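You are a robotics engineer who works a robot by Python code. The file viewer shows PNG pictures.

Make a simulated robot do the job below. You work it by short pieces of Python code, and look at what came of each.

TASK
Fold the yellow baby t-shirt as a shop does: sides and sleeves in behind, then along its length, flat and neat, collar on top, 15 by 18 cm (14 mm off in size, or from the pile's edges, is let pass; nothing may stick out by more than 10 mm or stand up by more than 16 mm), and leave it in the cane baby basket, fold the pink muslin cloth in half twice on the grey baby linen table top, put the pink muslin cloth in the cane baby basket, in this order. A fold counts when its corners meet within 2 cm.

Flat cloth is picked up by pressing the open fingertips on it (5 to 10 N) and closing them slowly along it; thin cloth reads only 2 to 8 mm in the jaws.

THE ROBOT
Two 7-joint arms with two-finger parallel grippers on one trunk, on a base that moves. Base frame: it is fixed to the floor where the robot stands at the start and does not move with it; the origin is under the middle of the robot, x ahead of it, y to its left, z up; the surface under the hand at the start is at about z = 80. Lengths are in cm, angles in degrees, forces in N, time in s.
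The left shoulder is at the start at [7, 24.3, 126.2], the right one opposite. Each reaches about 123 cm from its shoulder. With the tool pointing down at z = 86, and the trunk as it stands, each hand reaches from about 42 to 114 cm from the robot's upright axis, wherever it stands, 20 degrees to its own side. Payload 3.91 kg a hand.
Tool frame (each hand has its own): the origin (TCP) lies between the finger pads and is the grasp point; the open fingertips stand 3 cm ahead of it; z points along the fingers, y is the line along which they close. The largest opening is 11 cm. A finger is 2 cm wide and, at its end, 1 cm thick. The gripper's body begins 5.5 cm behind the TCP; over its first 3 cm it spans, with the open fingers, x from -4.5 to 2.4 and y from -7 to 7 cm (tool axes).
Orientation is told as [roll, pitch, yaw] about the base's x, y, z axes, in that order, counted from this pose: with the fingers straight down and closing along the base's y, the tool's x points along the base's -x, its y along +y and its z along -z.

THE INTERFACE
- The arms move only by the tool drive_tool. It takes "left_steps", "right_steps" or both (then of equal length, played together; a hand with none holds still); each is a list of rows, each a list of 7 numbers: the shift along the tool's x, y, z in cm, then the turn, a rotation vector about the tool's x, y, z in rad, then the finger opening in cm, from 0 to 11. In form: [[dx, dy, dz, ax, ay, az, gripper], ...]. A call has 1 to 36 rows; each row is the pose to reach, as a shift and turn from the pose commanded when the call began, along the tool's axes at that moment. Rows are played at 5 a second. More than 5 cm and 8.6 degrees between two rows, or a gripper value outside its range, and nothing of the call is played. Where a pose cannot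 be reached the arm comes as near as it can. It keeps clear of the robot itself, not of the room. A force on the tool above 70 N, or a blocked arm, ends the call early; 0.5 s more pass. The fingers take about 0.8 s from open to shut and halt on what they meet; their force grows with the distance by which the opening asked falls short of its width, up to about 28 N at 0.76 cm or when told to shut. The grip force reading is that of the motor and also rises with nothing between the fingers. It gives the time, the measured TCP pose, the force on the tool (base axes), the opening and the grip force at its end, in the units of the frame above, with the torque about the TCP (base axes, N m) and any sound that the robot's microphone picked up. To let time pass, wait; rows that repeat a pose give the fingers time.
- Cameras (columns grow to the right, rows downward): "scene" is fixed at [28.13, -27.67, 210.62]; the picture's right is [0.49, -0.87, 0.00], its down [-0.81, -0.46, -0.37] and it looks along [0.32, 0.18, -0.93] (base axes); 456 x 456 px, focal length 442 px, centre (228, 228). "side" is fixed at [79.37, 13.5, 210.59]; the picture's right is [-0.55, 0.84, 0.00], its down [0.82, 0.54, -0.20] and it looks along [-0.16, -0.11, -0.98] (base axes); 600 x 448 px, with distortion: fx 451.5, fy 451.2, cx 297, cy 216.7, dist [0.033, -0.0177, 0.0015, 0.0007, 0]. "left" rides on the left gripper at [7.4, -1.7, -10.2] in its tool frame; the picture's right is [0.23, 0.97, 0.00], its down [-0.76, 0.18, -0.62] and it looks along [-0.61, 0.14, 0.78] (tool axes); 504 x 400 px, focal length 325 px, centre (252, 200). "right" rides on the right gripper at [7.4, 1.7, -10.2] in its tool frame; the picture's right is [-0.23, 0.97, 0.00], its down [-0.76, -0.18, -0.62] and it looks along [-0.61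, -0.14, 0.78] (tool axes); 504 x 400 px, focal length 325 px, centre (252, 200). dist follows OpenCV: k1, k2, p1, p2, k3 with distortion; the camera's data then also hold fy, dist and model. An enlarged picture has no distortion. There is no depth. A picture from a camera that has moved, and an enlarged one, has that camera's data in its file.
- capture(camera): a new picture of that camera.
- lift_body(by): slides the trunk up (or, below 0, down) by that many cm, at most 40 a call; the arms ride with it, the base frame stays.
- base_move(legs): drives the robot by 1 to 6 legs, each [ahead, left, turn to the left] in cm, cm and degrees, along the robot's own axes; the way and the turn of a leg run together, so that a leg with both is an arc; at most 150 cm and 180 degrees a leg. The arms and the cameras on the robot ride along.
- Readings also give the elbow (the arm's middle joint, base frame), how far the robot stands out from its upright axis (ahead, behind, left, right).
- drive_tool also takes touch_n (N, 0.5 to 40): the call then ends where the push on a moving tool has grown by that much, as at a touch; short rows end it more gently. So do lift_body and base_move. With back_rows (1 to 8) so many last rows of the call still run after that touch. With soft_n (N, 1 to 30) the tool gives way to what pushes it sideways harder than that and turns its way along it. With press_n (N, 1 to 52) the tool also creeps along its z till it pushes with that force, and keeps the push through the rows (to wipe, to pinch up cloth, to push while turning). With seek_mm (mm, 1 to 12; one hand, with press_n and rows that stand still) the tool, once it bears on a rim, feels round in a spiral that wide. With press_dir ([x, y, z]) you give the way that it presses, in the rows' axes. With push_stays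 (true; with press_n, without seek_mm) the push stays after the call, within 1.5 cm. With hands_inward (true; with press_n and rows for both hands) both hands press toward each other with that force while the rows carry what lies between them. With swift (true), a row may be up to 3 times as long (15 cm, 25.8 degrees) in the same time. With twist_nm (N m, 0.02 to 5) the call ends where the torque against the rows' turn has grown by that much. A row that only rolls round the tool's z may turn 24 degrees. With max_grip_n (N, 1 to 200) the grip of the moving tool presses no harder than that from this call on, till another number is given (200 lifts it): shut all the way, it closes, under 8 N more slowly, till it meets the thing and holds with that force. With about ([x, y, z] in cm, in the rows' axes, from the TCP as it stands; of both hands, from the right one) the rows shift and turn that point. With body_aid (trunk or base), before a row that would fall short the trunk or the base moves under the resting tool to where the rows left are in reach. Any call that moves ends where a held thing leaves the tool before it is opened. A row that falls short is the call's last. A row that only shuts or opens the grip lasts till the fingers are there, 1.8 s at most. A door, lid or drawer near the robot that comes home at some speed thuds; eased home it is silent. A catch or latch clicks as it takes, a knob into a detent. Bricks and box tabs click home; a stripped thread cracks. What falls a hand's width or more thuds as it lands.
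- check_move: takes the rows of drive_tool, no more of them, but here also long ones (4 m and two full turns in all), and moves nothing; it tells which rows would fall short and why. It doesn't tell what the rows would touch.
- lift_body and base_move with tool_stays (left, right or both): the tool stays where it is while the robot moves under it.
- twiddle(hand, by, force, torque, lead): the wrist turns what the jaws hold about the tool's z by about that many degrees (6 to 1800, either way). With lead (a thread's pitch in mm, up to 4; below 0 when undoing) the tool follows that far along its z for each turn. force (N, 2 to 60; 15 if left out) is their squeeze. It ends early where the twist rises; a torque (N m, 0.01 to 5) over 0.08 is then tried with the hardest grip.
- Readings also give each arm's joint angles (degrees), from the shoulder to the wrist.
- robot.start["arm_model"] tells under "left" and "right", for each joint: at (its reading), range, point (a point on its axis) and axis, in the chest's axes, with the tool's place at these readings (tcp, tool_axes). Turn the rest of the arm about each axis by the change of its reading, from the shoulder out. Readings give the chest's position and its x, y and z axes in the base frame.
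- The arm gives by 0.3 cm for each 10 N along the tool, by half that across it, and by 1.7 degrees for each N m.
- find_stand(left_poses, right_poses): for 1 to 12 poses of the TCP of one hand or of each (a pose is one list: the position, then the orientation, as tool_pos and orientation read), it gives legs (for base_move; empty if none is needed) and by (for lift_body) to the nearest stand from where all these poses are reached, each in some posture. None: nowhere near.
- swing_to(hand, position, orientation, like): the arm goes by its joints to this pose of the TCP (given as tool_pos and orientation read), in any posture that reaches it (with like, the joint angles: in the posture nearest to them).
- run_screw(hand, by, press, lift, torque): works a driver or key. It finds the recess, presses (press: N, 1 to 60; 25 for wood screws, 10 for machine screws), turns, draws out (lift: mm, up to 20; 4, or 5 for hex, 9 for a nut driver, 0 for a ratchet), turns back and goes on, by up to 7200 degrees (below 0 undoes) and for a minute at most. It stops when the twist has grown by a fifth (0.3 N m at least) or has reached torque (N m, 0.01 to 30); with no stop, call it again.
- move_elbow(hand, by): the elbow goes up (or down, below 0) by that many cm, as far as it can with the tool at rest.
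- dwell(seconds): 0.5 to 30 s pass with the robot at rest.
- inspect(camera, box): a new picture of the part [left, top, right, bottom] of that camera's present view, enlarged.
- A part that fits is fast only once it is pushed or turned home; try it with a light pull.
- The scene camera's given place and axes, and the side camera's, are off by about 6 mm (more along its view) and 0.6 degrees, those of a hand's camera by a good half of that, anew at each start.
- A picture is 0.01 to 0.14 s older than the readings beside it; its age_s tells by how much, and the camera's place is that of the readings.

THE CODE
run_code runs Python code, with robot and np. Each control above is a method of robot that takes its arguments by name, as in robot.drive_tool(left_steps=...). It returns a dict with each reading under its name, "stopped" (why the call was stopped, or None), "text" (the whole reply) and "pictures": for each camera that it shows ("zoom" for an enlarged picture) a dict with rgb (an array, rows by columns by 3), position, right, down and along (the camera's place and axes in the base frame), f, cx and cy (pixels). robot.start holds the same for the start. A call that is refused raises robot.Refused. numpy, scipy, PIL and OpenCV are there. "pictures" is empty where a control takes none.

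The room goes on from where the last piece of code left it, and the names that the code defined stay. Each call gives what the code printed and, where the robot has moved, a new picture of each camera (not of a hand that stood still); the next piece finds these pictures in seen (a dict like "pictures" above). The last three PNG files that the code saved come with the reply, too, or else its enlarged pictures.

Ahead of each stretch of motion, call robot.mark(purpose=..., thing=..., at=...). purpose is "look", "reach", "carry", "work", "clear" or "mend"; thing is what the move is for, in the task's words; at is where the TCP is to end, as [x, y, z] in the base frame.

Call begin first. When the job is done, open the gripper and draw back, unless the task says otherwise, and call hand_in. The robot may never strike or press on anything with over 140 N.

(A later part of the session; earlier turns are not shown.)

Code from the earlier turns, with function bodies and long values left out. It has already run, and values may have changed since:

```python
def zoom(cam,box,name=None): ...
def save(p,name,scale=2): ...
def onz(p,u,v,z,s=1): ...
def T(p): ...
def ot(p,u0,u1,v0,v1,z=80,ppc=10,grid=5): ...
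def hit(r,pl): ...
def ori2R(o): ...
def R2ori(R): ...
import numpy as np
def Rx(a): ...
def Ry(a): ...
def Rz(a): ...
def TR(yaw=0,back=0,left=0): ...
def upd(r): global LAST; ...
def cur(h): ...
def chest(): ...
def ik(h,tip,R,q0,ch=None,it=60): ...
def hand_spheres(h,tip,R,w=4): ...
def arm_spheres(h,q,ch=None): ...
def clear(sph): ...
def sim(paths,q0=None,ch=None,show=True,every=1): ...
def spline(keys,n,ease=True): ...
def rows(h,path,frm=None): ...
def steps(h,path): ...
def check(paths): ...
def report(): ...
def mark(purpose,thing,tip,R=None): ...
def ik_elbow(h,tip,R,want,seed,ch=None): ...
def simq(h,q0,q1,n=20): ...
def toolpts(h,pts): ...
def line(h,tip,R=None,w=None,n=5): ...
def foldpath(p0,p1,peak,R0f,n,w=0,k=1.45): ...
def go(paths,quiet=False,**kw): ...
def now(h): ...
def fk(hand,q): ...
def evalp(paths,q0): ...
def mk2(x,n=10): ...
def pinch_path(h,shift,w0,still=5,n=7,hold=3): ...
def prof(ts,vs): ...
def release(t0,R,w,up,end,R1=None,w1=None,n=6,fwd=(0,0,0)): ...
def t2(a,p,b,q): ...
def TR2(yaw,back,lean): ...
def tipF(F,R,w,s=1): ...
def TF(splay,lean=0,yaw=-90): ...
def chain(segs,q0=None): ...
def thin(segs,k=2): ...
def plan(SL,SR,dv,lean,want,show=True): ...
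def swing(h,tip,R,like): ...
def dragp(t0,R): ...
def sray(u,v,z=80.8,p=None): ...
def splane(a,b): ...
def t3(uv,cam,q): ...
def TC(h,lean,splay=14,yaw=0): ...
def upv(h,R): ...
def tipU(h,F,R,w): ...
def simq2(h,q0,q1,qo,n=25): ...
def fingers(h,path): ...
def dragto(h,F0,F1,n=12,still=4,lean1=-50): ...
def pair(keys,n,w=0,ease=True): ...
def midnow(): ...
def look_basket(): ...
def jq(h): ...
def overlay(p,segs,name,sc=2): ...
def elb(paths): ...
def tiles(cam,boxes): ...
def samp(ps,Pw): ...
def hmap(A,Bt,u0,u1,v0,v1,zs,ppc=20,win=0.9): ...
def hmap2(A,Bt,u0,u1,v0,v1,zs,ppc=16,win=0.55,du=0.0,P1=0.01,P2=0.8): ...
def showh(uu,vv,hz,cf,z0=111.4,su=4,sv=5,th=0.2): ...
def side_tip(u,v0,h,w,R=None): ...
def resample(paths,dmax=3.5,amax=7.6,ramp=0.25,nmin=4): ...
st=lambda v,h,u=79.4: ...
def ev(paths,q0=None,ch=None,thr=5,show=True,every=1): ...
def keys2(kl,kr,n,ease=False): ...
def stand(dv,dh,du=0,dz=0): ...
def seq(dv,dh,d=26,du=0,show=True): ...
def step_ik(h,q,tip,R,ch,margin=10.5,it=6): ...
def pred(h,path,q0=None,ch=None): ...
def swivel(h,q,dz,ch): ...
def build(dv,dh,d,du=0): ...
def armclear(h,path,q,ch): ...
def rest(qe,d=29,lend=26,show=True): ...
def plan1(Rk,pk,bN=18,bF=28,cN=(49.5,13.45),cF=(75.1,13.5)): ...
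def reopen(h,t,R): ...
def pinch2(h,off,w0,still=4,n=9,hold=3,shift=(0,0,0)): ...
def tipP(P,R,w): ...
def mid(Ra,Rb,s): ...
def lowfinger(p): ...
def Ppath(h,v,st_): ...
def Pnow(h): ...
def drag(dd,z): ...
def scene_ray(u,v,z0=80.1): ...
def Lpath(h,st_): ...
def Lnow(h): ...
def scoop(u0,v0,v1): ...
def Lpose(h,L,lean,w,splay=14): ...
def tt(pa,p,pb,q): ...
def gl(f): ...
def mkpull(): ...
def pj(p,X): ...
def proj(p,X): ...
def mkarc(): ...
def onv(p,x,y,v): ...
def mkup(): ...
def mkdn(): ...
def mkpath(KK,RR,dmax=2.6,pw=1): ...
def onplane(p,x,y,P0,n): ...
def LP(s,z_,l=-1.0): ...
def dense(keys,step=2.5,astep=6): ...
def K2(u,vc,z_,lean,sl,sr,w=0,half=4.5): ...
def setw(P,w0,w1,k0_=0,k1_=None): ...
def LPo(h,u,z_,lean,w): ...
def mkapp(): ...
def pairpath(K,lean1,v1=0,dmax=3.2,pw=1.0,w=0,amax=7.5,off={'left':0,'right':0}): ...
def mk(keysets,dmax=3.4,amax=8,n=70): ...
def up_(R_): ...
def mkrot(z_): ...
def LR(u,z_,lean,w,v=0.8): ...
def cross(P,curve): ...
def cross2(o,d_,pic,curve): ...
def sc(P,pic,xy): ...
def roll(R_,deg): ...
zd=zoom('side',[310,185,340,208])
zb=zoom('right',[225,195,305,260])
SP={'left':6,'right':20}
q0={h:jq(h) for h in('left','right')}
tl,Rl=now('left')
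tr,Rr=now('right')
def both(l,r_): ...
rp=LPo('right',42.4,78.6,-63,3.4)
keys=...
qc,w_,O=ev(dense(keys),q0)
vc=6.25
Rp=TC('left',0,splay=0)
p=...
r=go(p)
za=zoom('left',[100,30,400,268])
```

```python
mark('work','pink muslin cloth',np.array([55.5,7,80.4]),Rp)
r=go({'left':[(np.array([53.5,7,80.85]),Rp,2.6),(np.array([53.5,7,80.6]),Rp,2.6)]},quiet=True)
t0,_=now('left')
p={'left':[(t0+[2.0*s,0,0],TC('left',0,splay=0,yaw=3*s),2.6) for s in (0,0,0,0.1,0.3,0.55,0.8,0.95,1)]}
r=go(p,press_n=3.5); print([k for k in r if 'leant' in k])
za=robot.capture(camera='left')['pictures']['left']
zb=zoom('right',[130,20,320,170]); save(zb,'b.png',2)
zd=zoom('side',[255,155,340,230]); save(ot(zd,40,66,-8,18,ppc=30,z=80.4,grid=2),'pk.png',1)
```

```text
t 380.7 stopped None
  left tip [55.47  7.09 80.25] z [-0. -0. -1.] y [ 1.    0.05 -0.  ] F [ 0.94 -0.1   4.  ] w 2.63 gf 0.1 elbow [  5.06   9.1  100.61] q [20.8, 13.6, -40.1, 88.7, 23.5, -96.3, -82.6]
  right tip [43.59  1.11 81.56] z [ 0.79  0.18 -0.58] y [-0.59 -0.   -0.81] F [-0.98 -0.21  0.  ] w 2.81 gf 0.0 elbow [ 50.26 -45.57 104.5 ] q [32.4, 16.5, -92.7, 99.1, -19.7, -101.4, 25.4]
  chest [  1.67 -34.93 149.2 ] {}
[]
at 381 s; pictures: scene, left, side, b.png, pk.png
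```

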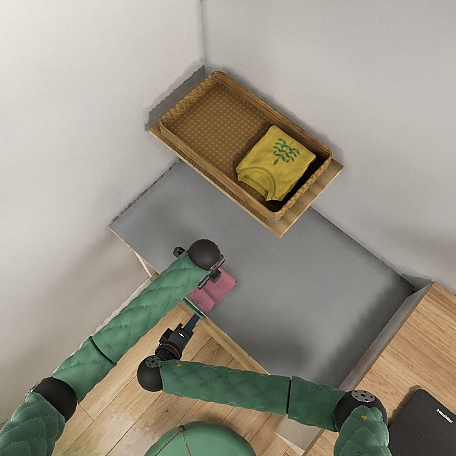

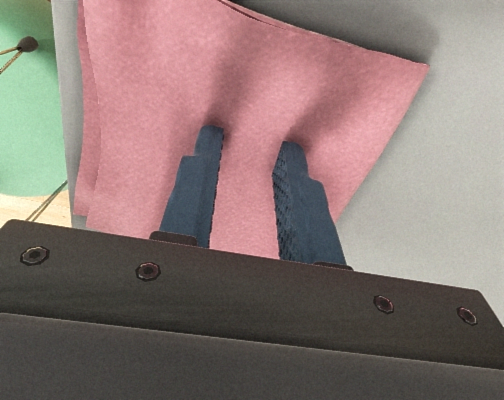

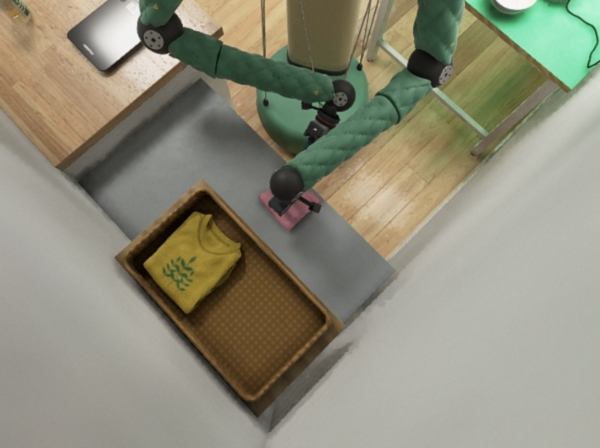

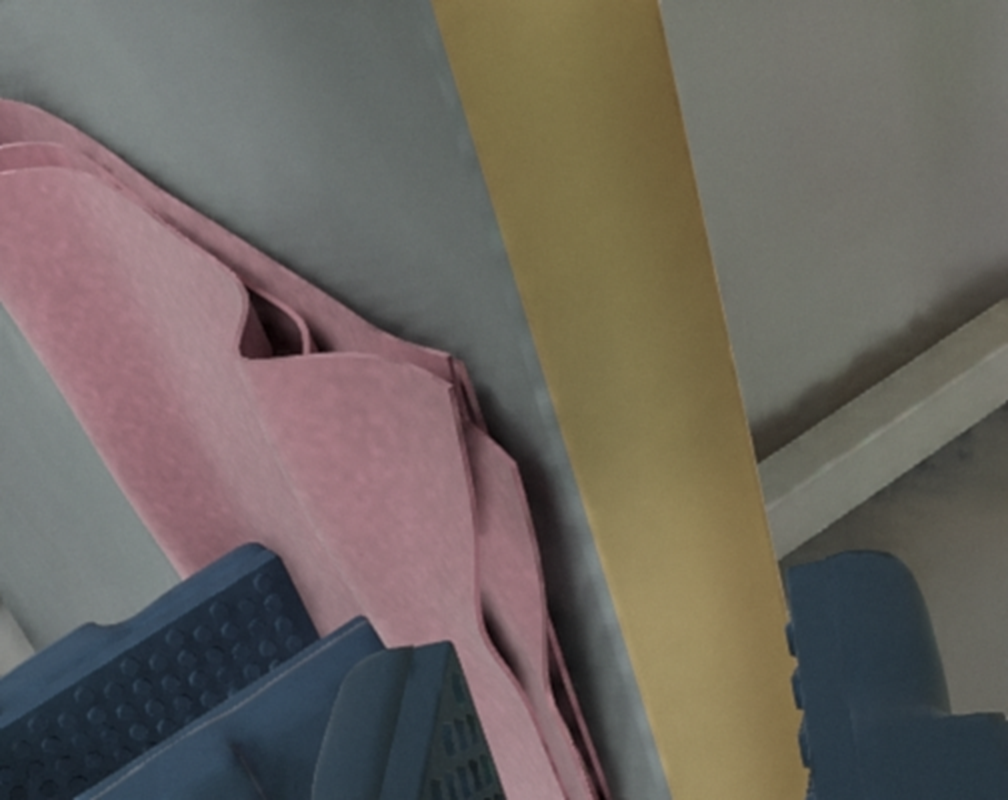

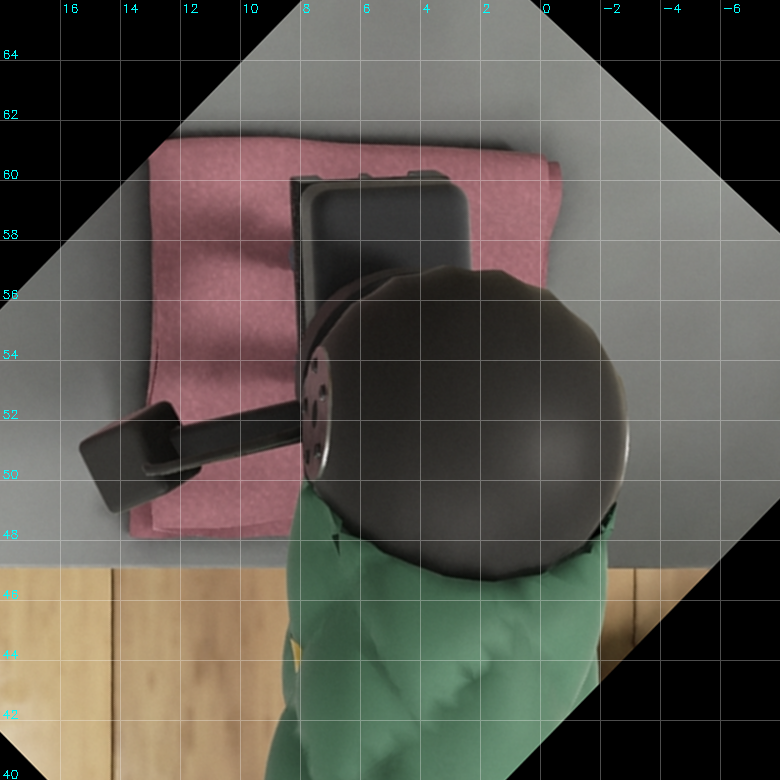

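```python
Rp3=TC('left',0,splay=0,yaw=3)
mark('clear','pink muslin cloth',np.array([55.5,7.08,83.2]),Rp3)
r=go({'left':[(np.array([55.5,7.08,z_]),Rp3,2.6) for z_ in (80.9,82.0,83.2)]})
r=upd(robot.dwell(seconds=1.5))
za=zoom('left',[60,0,200,230]); save(za,'a.png',2)
zb=zoom('right',[185,60,265,125]); save(zb,'b.png',2)
zs=zoom('scene',[185,288,220,323]); save(zs,'s.png',2)
```

```text
t 381.8 stopped None
  left tip [55.54  7.01 83.21] z [-0. -0. -1.] y [ 1.    0.05 -0.  ] F [ 2.12  0.16 -0.6 ] w 2.63 gf 0.1 elbow [  5.25   9.65 100.9 ] q [21.5, 13.9, -39.8, 91.6, 24.3, -99.3, -81.8]
  right tip [43.59  1.1  81.56] z [ 0.79  0.18 -0.58] y [-0.59 -0.   -0.81] F [-0.41  0.01  0.4 ] w 2.81 gf 0.0 elbow [ 50.26 -45.57 104.5 ] q [32.4, 16.5, -92.7, 99.1, -19.7, -101.4, 25.4]
  chest [  1.71 -34.9  149.19] {}
at 383 s; pictures: scene, left, side, a.png, b.png, s.png
```

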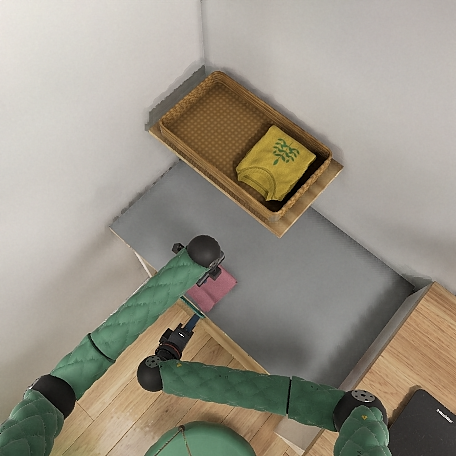

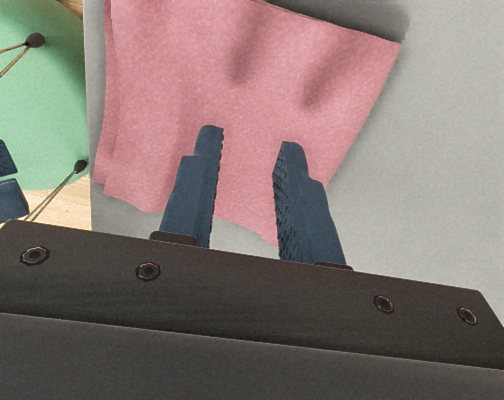

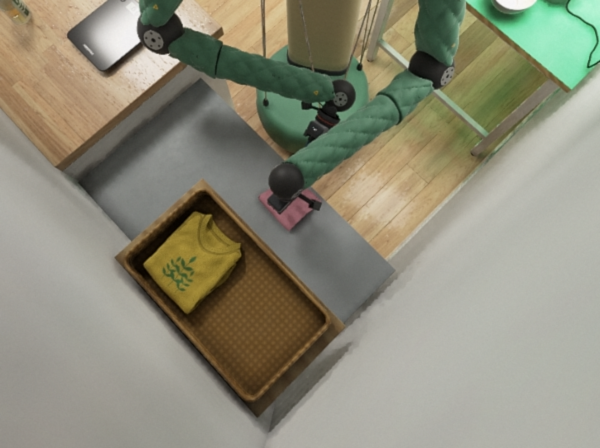

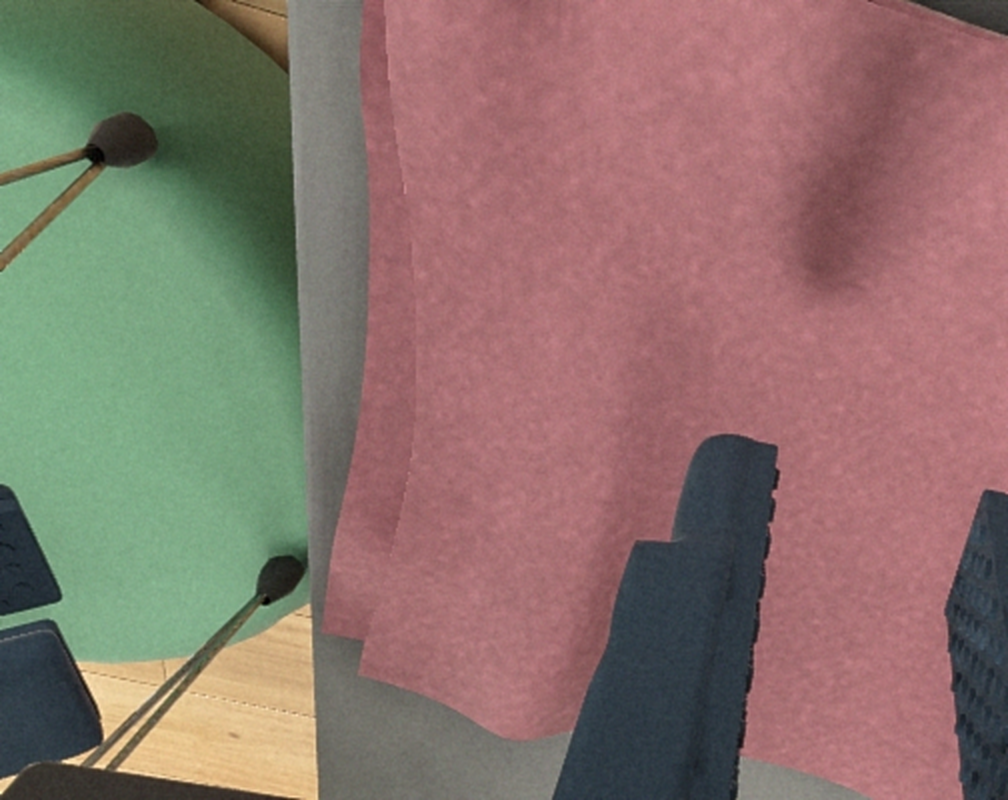

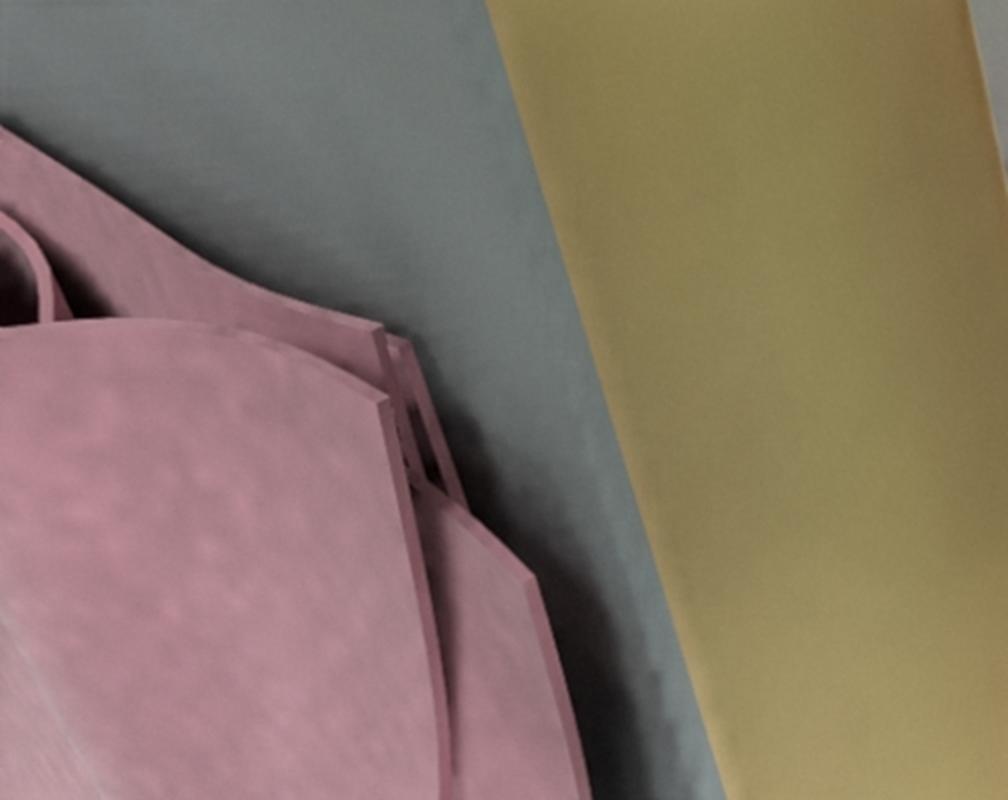

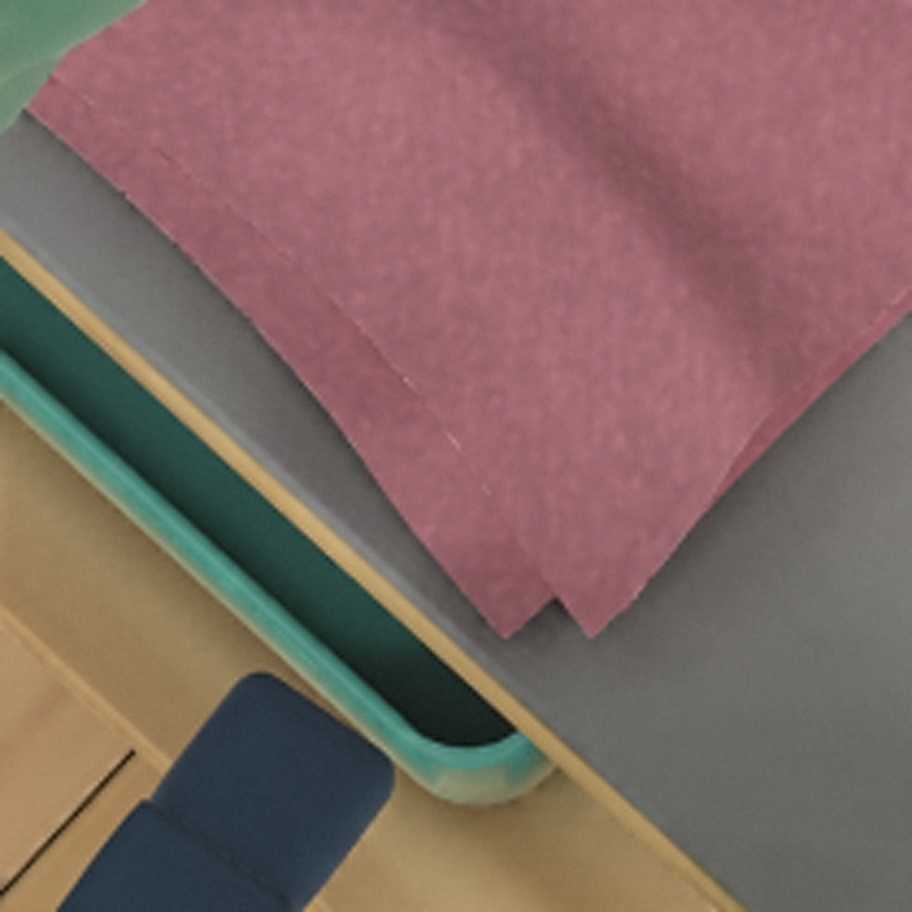

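```python
L3=tt(zb,(536/2,575/2),za,(322/2,633/2)); L4=tt(zb,(387/2,399/2),za,(359/2,674/2)); print('L3',L3,tt(zb,(536/2,575/2),zs,(507/2,640/2)),'L4',L4,tt(zb,(387/2,399/2),zs,(592/2,638/2)))
for nm,(x,y),zz in (('L1',(410,339),(80.05,80.15)),('L2',(382,325),(80.15,80.3))):
    for q in zz:
        P=T(onz(zb,x/2,y/2,q)); print(nm,P.round(2),'to L3',np.linalg.norm(P-L3[0]).round(2),'to L4',np.linalg.norm(P-L4[0]).round(2))
for x,y in [(362,20),(388,20),(368,300),(415,300)]: print(T(onz(za,x/2,y/2,80.5)).round(2))
```

```text
L3 (array([47.2 ,  0.72, 80.32]), array([0.02, 0.02])) (array([47.25,  0.71, 80.29]), array([0.05, 0.05])) L4 (array([47.86,  0.03, 80.41]), array([0.01, 0.01])) (array([47.9, -0. , 80.4]), array([0.06, 0.06]))
L1 [48.2   0.05 80.05] to L3 1.23 to L4 0.5
L1 [47.99 -0.07 80.15] to L3 1.13 to L4 0.31
L2 [48.22 -0.07 80.15] to L3 1.3 to L4 0.45
L2 [47.89 -0.25 80.3 ] to L3 1.19 to L4 0.3
[47.94 10.58 80.5 ]
[48.25 10.66 80.5 ]
[48.03  7.05 80.5 ]
[48.66  7.24 80.5 ]
at 383 s; pictures: none, as the robot has not moved
```

```python
mark('reach','pink muslin cloth',np.array([52.3,7.05,80.3]),Rp3)
r=go({'left':[(np.array([55.5,7.05,z_]),Rp3,2.6) for z_ in (82.0,80.9,80.45)]},quiet=True)
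t0,_=now('left')
p={'left':[(t0+[-3.2*s,0,0],Rp3,2.6) for s in (0,0,0.07,0.22,0.42,0.62,0.8,0.94,1)]}
r=go(p,press_n=3.5); print([k for k in r if 'leant' in k])
zb=zoom('right',[170,80,330,260]); save(zb,'b.png',2)
za=zoom('left',[20,0,300,230]); save(za,'a.png',2)
zs=zoom('scene',[180,293,215,328]); save(zs,'s.png',2)
```

```text
t 386.4 stopped None
  left tip [52.38  7.   80.26] z [ 0. -0. -1.] y [1.   0.05 0.  ] F [3.16 0.08 3.4 ] w 2.63 gf 0.1 elbow [  1.93   9.84 100.3 ] q [18.5, 16.1, -40.2, 92.8, 24.1, -96.5, -81.7]
  right tip [43.6   1.12 81.56] z [ 0.79  0.18 -0.58] y [-0.59 -0.   -0.81] F [-0.74 -0.37 -0.1 ] w 2.81 gf 0.1 elbow [ 50.26 -45.57 104.5 ] q [32.4, 16.5, -92.7, 99.1, -19.7, -101.4, 25.4]
  chest [  1.65 -34.91 149.2 ] {}
[]
at 387 s; pictures: scene, left, side, b.png, a.png, s.png
```

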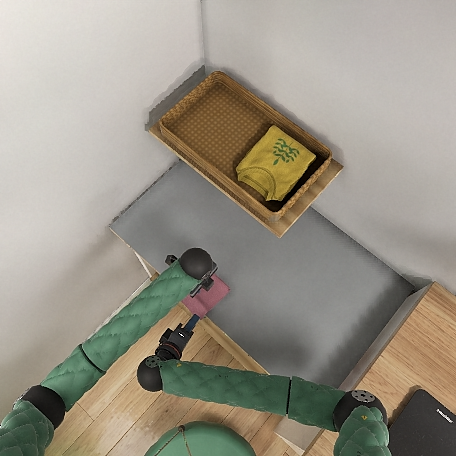

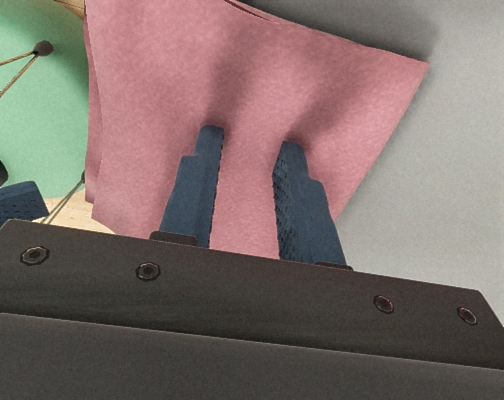

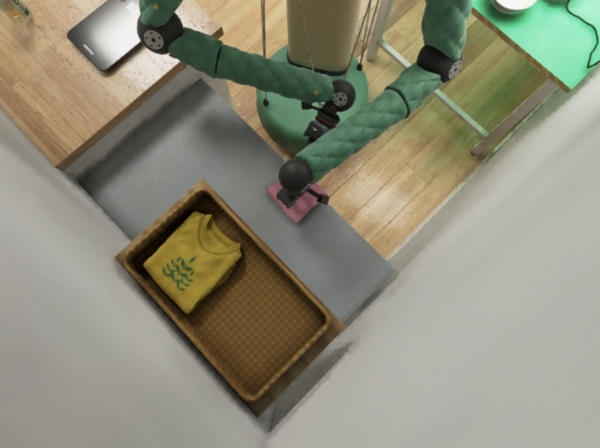

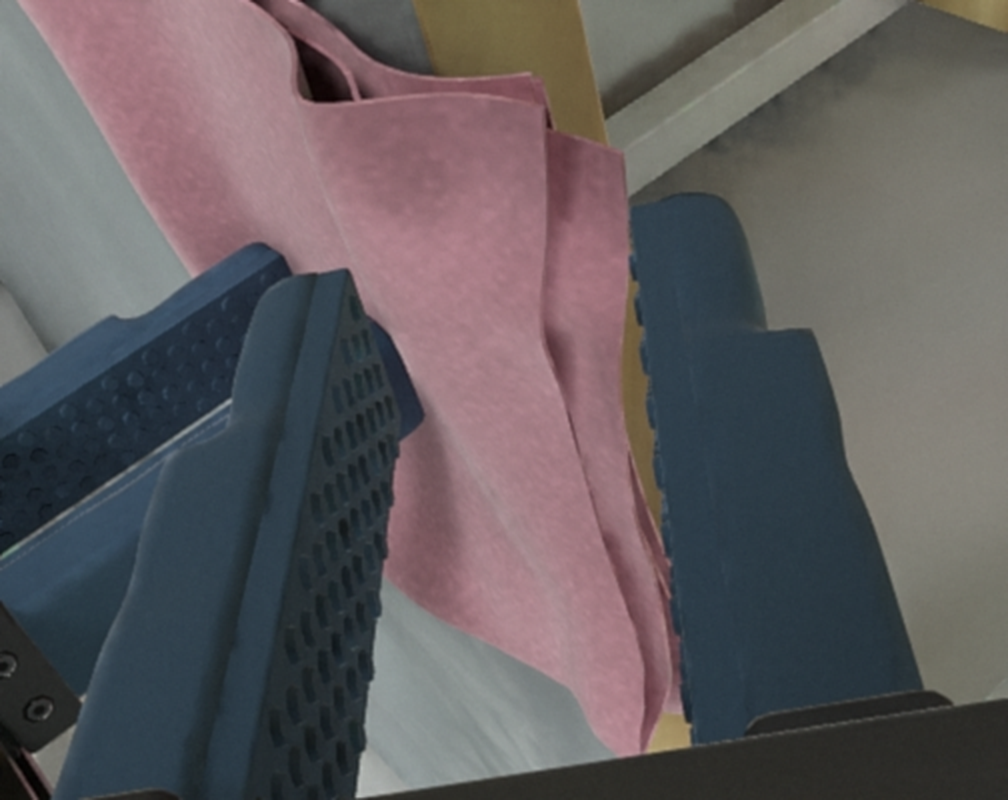

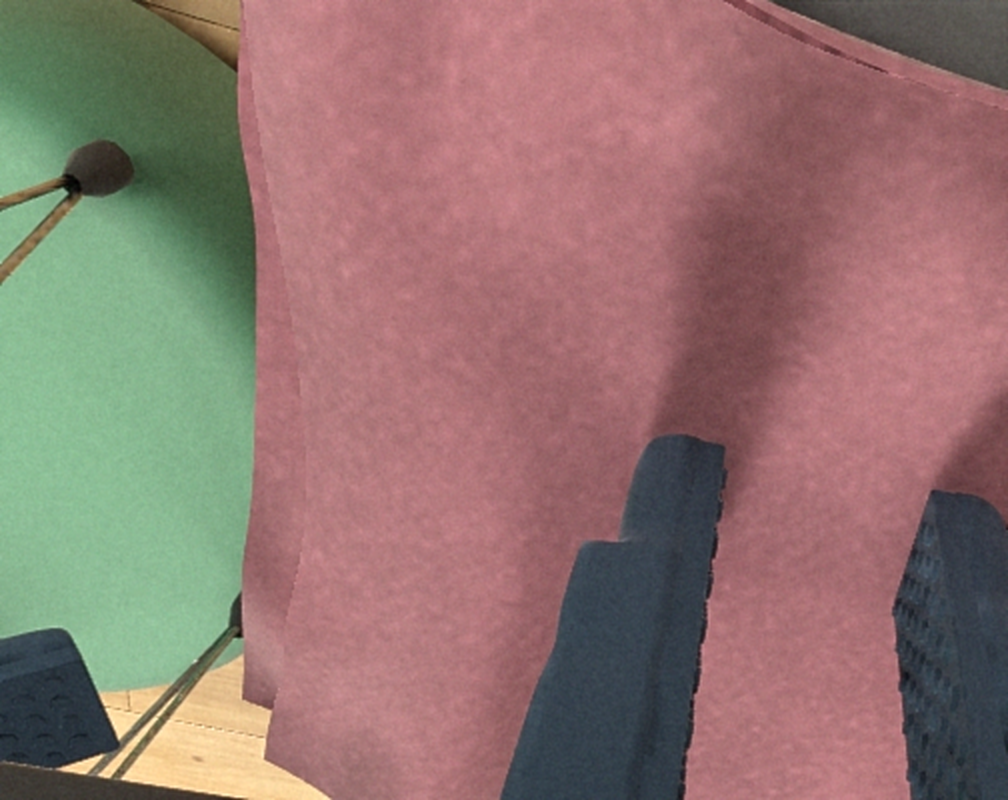

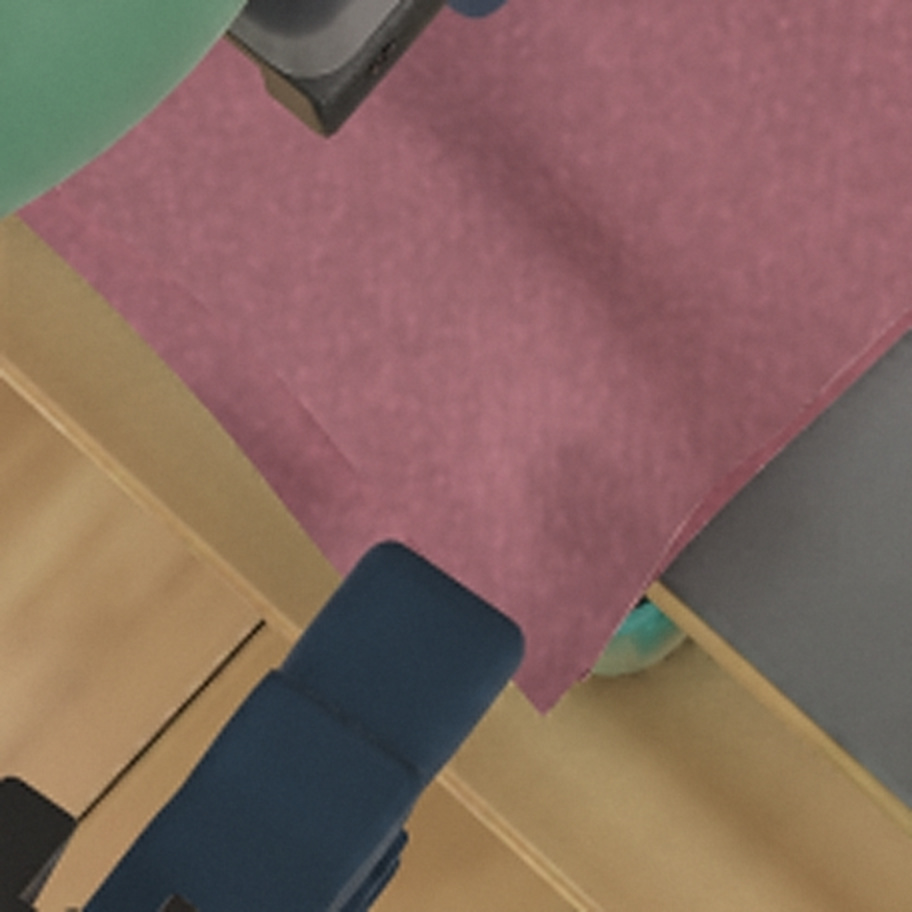

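```python
print('L3',tt(zb,(623/2,152/2),za,(244/2,699/2)),'L4',tt(zb,(543/2,106/2),za,(266/2,760/2)))
print('L2',onv(zb,531/2,74/2,-0.05).round(2),onv(zb,531/2,74/2,0.1).round(2))
SP={'left':6,'right':20}; VV={'left':10.9,'right':1.3}
def LP(h,u,z_,lean,w,v=None,sp=None): return Lpose(h,(u,VV[h] if v is None else v,z_),lean,w,splay=SP[h] if sp is None else sp)
kl=[(0.10,np.array([52.3,7.05,82.4]),TC('left',-1,splay=0.5,yaw=3),2.6),(0.32,np.array([48.6,9.0,85.2]),TC('left',-22,splay=3,yaw=1),3.0),
    (0.55,)+LP('left',42.9,83.0,-46,3.4,v=10.6,sp=5),(0.72,)+LP('left',42.5,79.6,-59,3.8),(0.85,)+LP('left',44.0,78.2,-63,3.8),(1,)+LP('left',46.3,78.2,-63,3.8)]
kr=[(0.3,)+LP('right',42.3,79.8,-56,3.2,v=1.1,sp=14),(0.55,)+LP('right',42.3,78.4,-61,3.9,sp=19),(0.78,)+LP('right',43.3,77.6,-63,4.3),(1,)+LP('right',46.2,77.5,-63,4.3)]
p=mk({'left':kl,'right':kr},dmax=2.4,amax=7); print(len(p['left'])); qe,w_,O=ev(p)
def tipsof(x):
    t_,R_,w=x; y=R_[:,1] if R_[2,1]>0 or (abs(R_[2,1])<0.02 and R_[0,1]>0) else -R_[:,1]; return np.r_[(t_-y*w/2)[[0,2]],(t_+y*w/2)[[0,2]]].round(1).tolist()
for l,r_ in zip(p['left'],p['right']): print(tipsof(l),tipsof(r_))
```

```text
L3 (array([44.38,  0.76, 79.23]), array([0.02, 0.02])) L4 (array([44.9 ,  0.05, 79.77]), array([0.01, 0.01]))
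L2 [45.4  -0.05 79.53] [45.62  0.1  79.4 ]
16
{'r arm cabstuff': (4.6, 5), 'arms': (2.5, 15)}
   left elbow v 10.2 13.0 z 100.0 103.4 end [-21.  13. 103.] q [  -1.   33.  -36.   99.   42.  -17. -105.] q4max 111.0
   right elbow v -46.6 -45.4 z 104.6 106.1 end [ 53. -47. 106.] q [ 35.  19. -99.  95. -29. -92.  30.] q4max 99.0
[51.0, 81.1, 53.6, 81.1] [42.8, 80.5, 44.4, 82.8]
[51.0, 82.6, 53.6, 82.7] [42.6, 80.4, 44.3, 82.8]
[50.3, 83.4, 53.0, 83.8] [42.4, 80.2, 44.2, 82.7]
[49.4, 84.1, 52.1, 84.7] [42.4, 80.1, 44.1, 82.6]
[48.2, 84.5, 51.0, 85.4] [42.3, 79.9, 44.1, 82.5]
[47.2, 84.6, 49.9, 85.8] [42.3, 79.7, 44.1, 82.4]
[46.1, 84.4, 48.8, 85.8] [42.3, 79.4, 44.1, 82.3]
[45.0, 84.1, 47.6, 85.8] [42.3, 79.1, 44.1, 82.2]
[43.9, 83.7, 46.5, 85.7] [42.3, 78.8, 44.2, 82.0]
[43.1, 83.3, 45.5, 85.6] [42.3, 78.5, 44.2, 81.9]
[42.7, 82.4, 45.0, 85.1] [42.3, 78.2, 44.3, 81.7]
[42.5, 81.0, 44.7, 83.9] [42.6, 78.0, 44.5, 81.6]
[42.5, 79.6, 44.5, 82.8] [42.9, 77.7, 44.9, 81.5]
[43.8, 78.2, 45.6, 81.6] [43.8, 77.6, 45.7, 81.4]
[45.5, 78.2, 47.2, 81.6] [45.4, 77.5, 47.4, 81.3]
[46.3, 78.2, 48.0, 81.6] [46.2, 77.5, 48.2, 81.3]
at 387 s; pictures: none, as the robot has not moved
```

```python
kl=[(0.10,np.array([52.3,7.05,82.4]),TC('left',-1,splay=0.5,yaw=3),2.6),(0.32,np.array([48.6,9.0,85.2]),TC('left',-22,splay=3,yaw=1),3.0),
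    (0.55,)+LP('left',43.1,83.0,-46,3.5,v=10.6,sp=5),(0.72,)+LP('left',42.9,79.8,-59,4.0),(0.85,)+LP('left',44.2,78.45,-63,4.1),(1,)+LP('left',46.35,78.45,-63,4.1)]
kr=[(0.3,)+LP('right',42.6,79.9,-56,3.3,v=1.1,sp=14),(0.55,)+LP('right',42.6,78.7,-61,4.2,sp=19),(0.78,)+LP('right',43.5,77.95,-63,4.7),(1,)+LP('right',46.25,77.9,-63,4.7)]
p=mk({'left':kl,'right':kr},dmax=2.4,amax=7); qe,w_,O=ev(p)
mark('reach','pink muslin cloth',p['left'][-1][0],p['left'][-1][1])
r=go(p); print([k for k in r if 'leant' in k]); print(Lnow('left'),Lnow('right'))
zb=zoom('right',[140,40,340,230]); save(zb,'b.png',2)
za=zoom('left',[160,30,380,220]); save(za,'a.png',2)
z=zoom('scene',[150,230,250,330]); save(ot(z,40,66,-8,18,ppc=30,z=80.4,grid=2),'pk.png',1)
```

```text
{'r arm cabstuff': (4.6, 3), 'arms': (2.5, 15)}
   left elbow v 10.2 12.9 z 100.0 103.3 end [-21.  13. 103.] q [  -1.   33.  -35.  100.   42.  -17. -105.] q4max 111.0
   right elbow v -46.7 -45.4 z 104.7 106.3 end [ 53. -47. 106.] q [ 35.  19. -98.  95. -29. -93.  29.] q4max 99.0
t 390.6 stopped None
  left tip [47.18 10.96 80.16] z [ 0.89 -0.1  -0.45] y [0.45 0.   0.89] F [-0.62 -0.44  0.8 ] w 4.03 gf 0.2 elbow [-21.25  11.91 102.5 ] q [-2.1, 32.6, -34.2, 100.5, 43.2, -17.5, -106.7]
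  right tip [47.22  1.39 79.85] z [ 0.84  0.34 -0.43] y [-0.45 -0.   -0.89] F [-0.74 -0.37  0.  ] w 4.72 gf 0.0 elbow [ 52.72 -46.98 106.1 ] q [35.0, 19.2, -98.5, 95.7, -29.6, -93.3, 28.9]
  chest [  1.39 -34.84 149.18] {}
[]
[46.26 10.96 78.37] [46.15  1.38 77.74]
at 391 s; pictures: scene, right, left, side, b.png, a.png, pk.png
```

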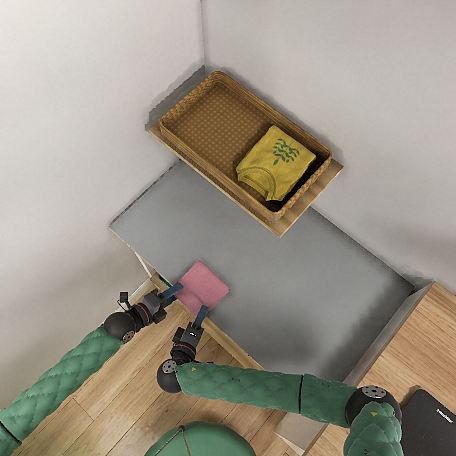

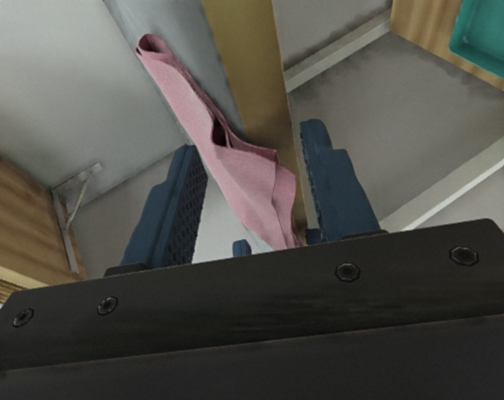

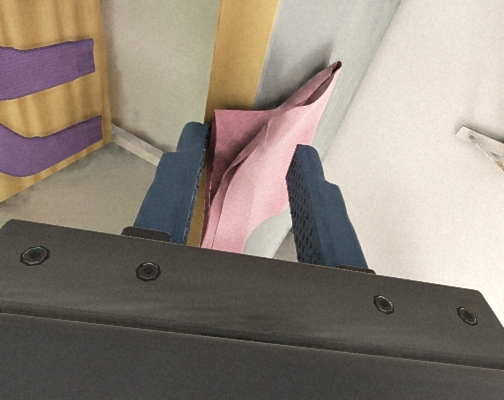

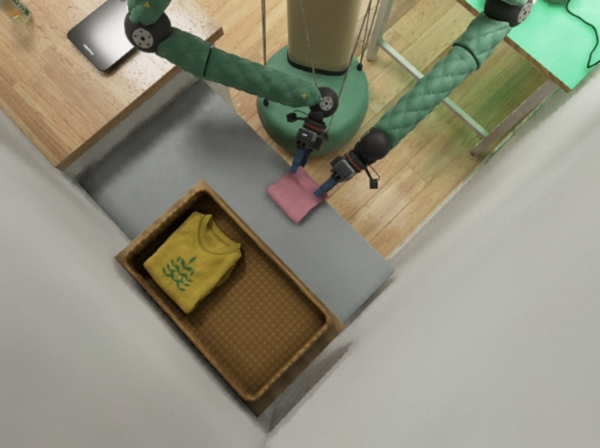

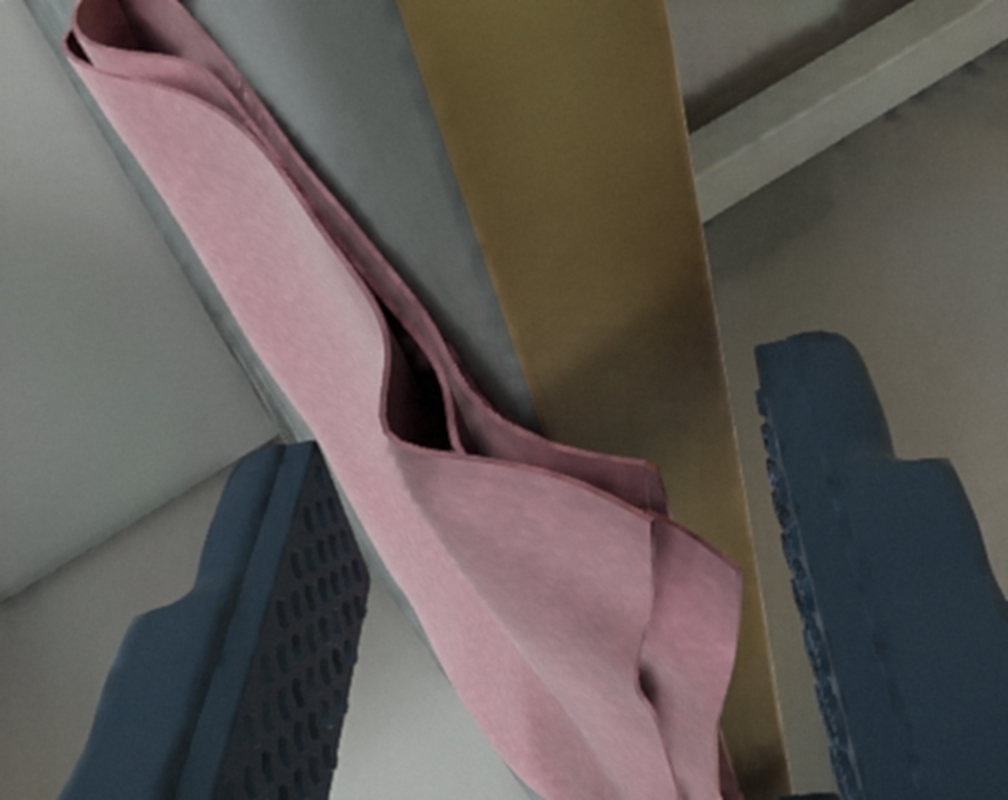

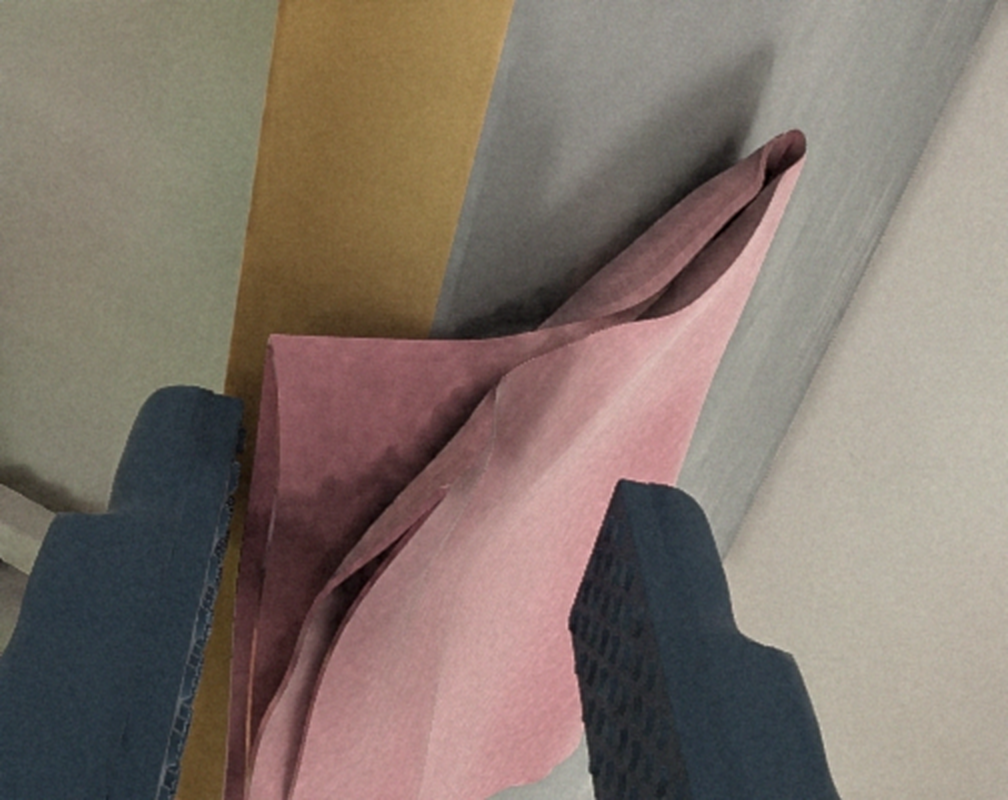

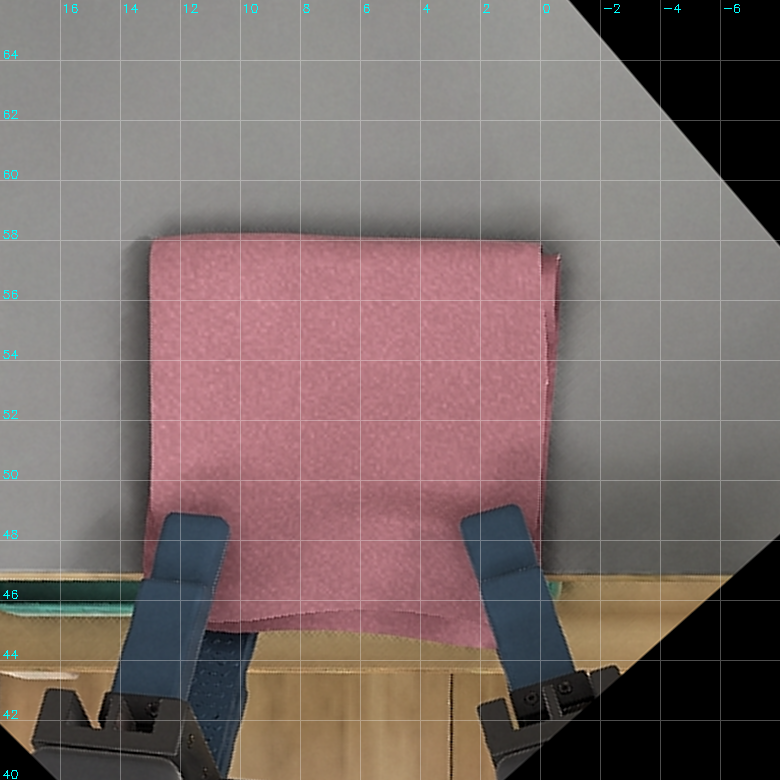

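```python
Lk=[(46.5,78.75,3.8),(46.48,79.1,3.2),(46.5,79.45,2.5),(46.55,79.8,1.8),(46.6,80.05,1.1),(46.62,80.2,0.5)]
Rk=[(46.35,78.3,4.3),(46.28,78.8,3.6),(46.26,79.3,2.8),(46.32,79.75,2.0),(46.4,80.1,1.2),(46.43,80.3,0.5)]
p={'left':[LP('left',u,z_,-63,w) for u,z_,w in Lk]+[(np.array([46.68,10.9,80.42]),TC('left',-63,splay=6),0)],
   'right':[LP('right',u,z_,-63,w) for u,z_,w in Rk]+[(np.array([46.5,1.3,80.52]),TC('right',-63,splay=20),0)]}
ev(p)
mark('reach','pink muslin cloth',p['right'][-1][0],p['right'][-1][1])
r=go(p); print([k for k in r if 'leant' in k])
zb=zoom('right',[170,80,310,210]); save(zb,'b.png',2)
za=zoom('left',[180,60,340,200]); save(za,'a.png',2)
z=zoom('scene',[150,230,250,330]); save(ot(z,40,66,-8,18,ppc=30,z=80.4,grid=2),'pk.png',1)
```

```text
{'arms': (2.5, 6)}
   left elbow v 12.2 12.2 z 102.1 102.4 end [-21.  12. 102.] q [  -2.   33.  -34.  100.   43.  -18. -107.] q4max 100.0
   right elbow v -46.8 -46.7 z 106.3 106.4 end [ 53. -47. 106.] q [ 35.  19. -98.  96. -29. -93.  29.] q4max 96.0
t 392.6 stopped None
  left tip [46.61 10.92 80.39] z [ 0.89 -0.11 -0.45] y [0.45 0.01 0.89] F [-0.11 -0.43  2.4 ] w 0.32 gf 28.0 elbow [-21.81  12.1  102.8 ] q [-2.5, 33.2, -34.3, 101.0, 43.3, -17.1, -106.3]
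  right tip [46.45  1.35 80.48] z [ 0.84  0.34 -0.42] y [-0.45  0.   -0.89] F [0. 0. 3.] w 0.32 gf 27.5 elbow [ 52.5  -46.92 106.  ] q [34.7, 19.1, -98.4, 96.6, -30.2, -94.2, 28.6]
  chest [  1.38 -34.9  149.19] {}
[]
at 393 s; pictures: scene, right, left, side, b.png, a.png, pk.png
```

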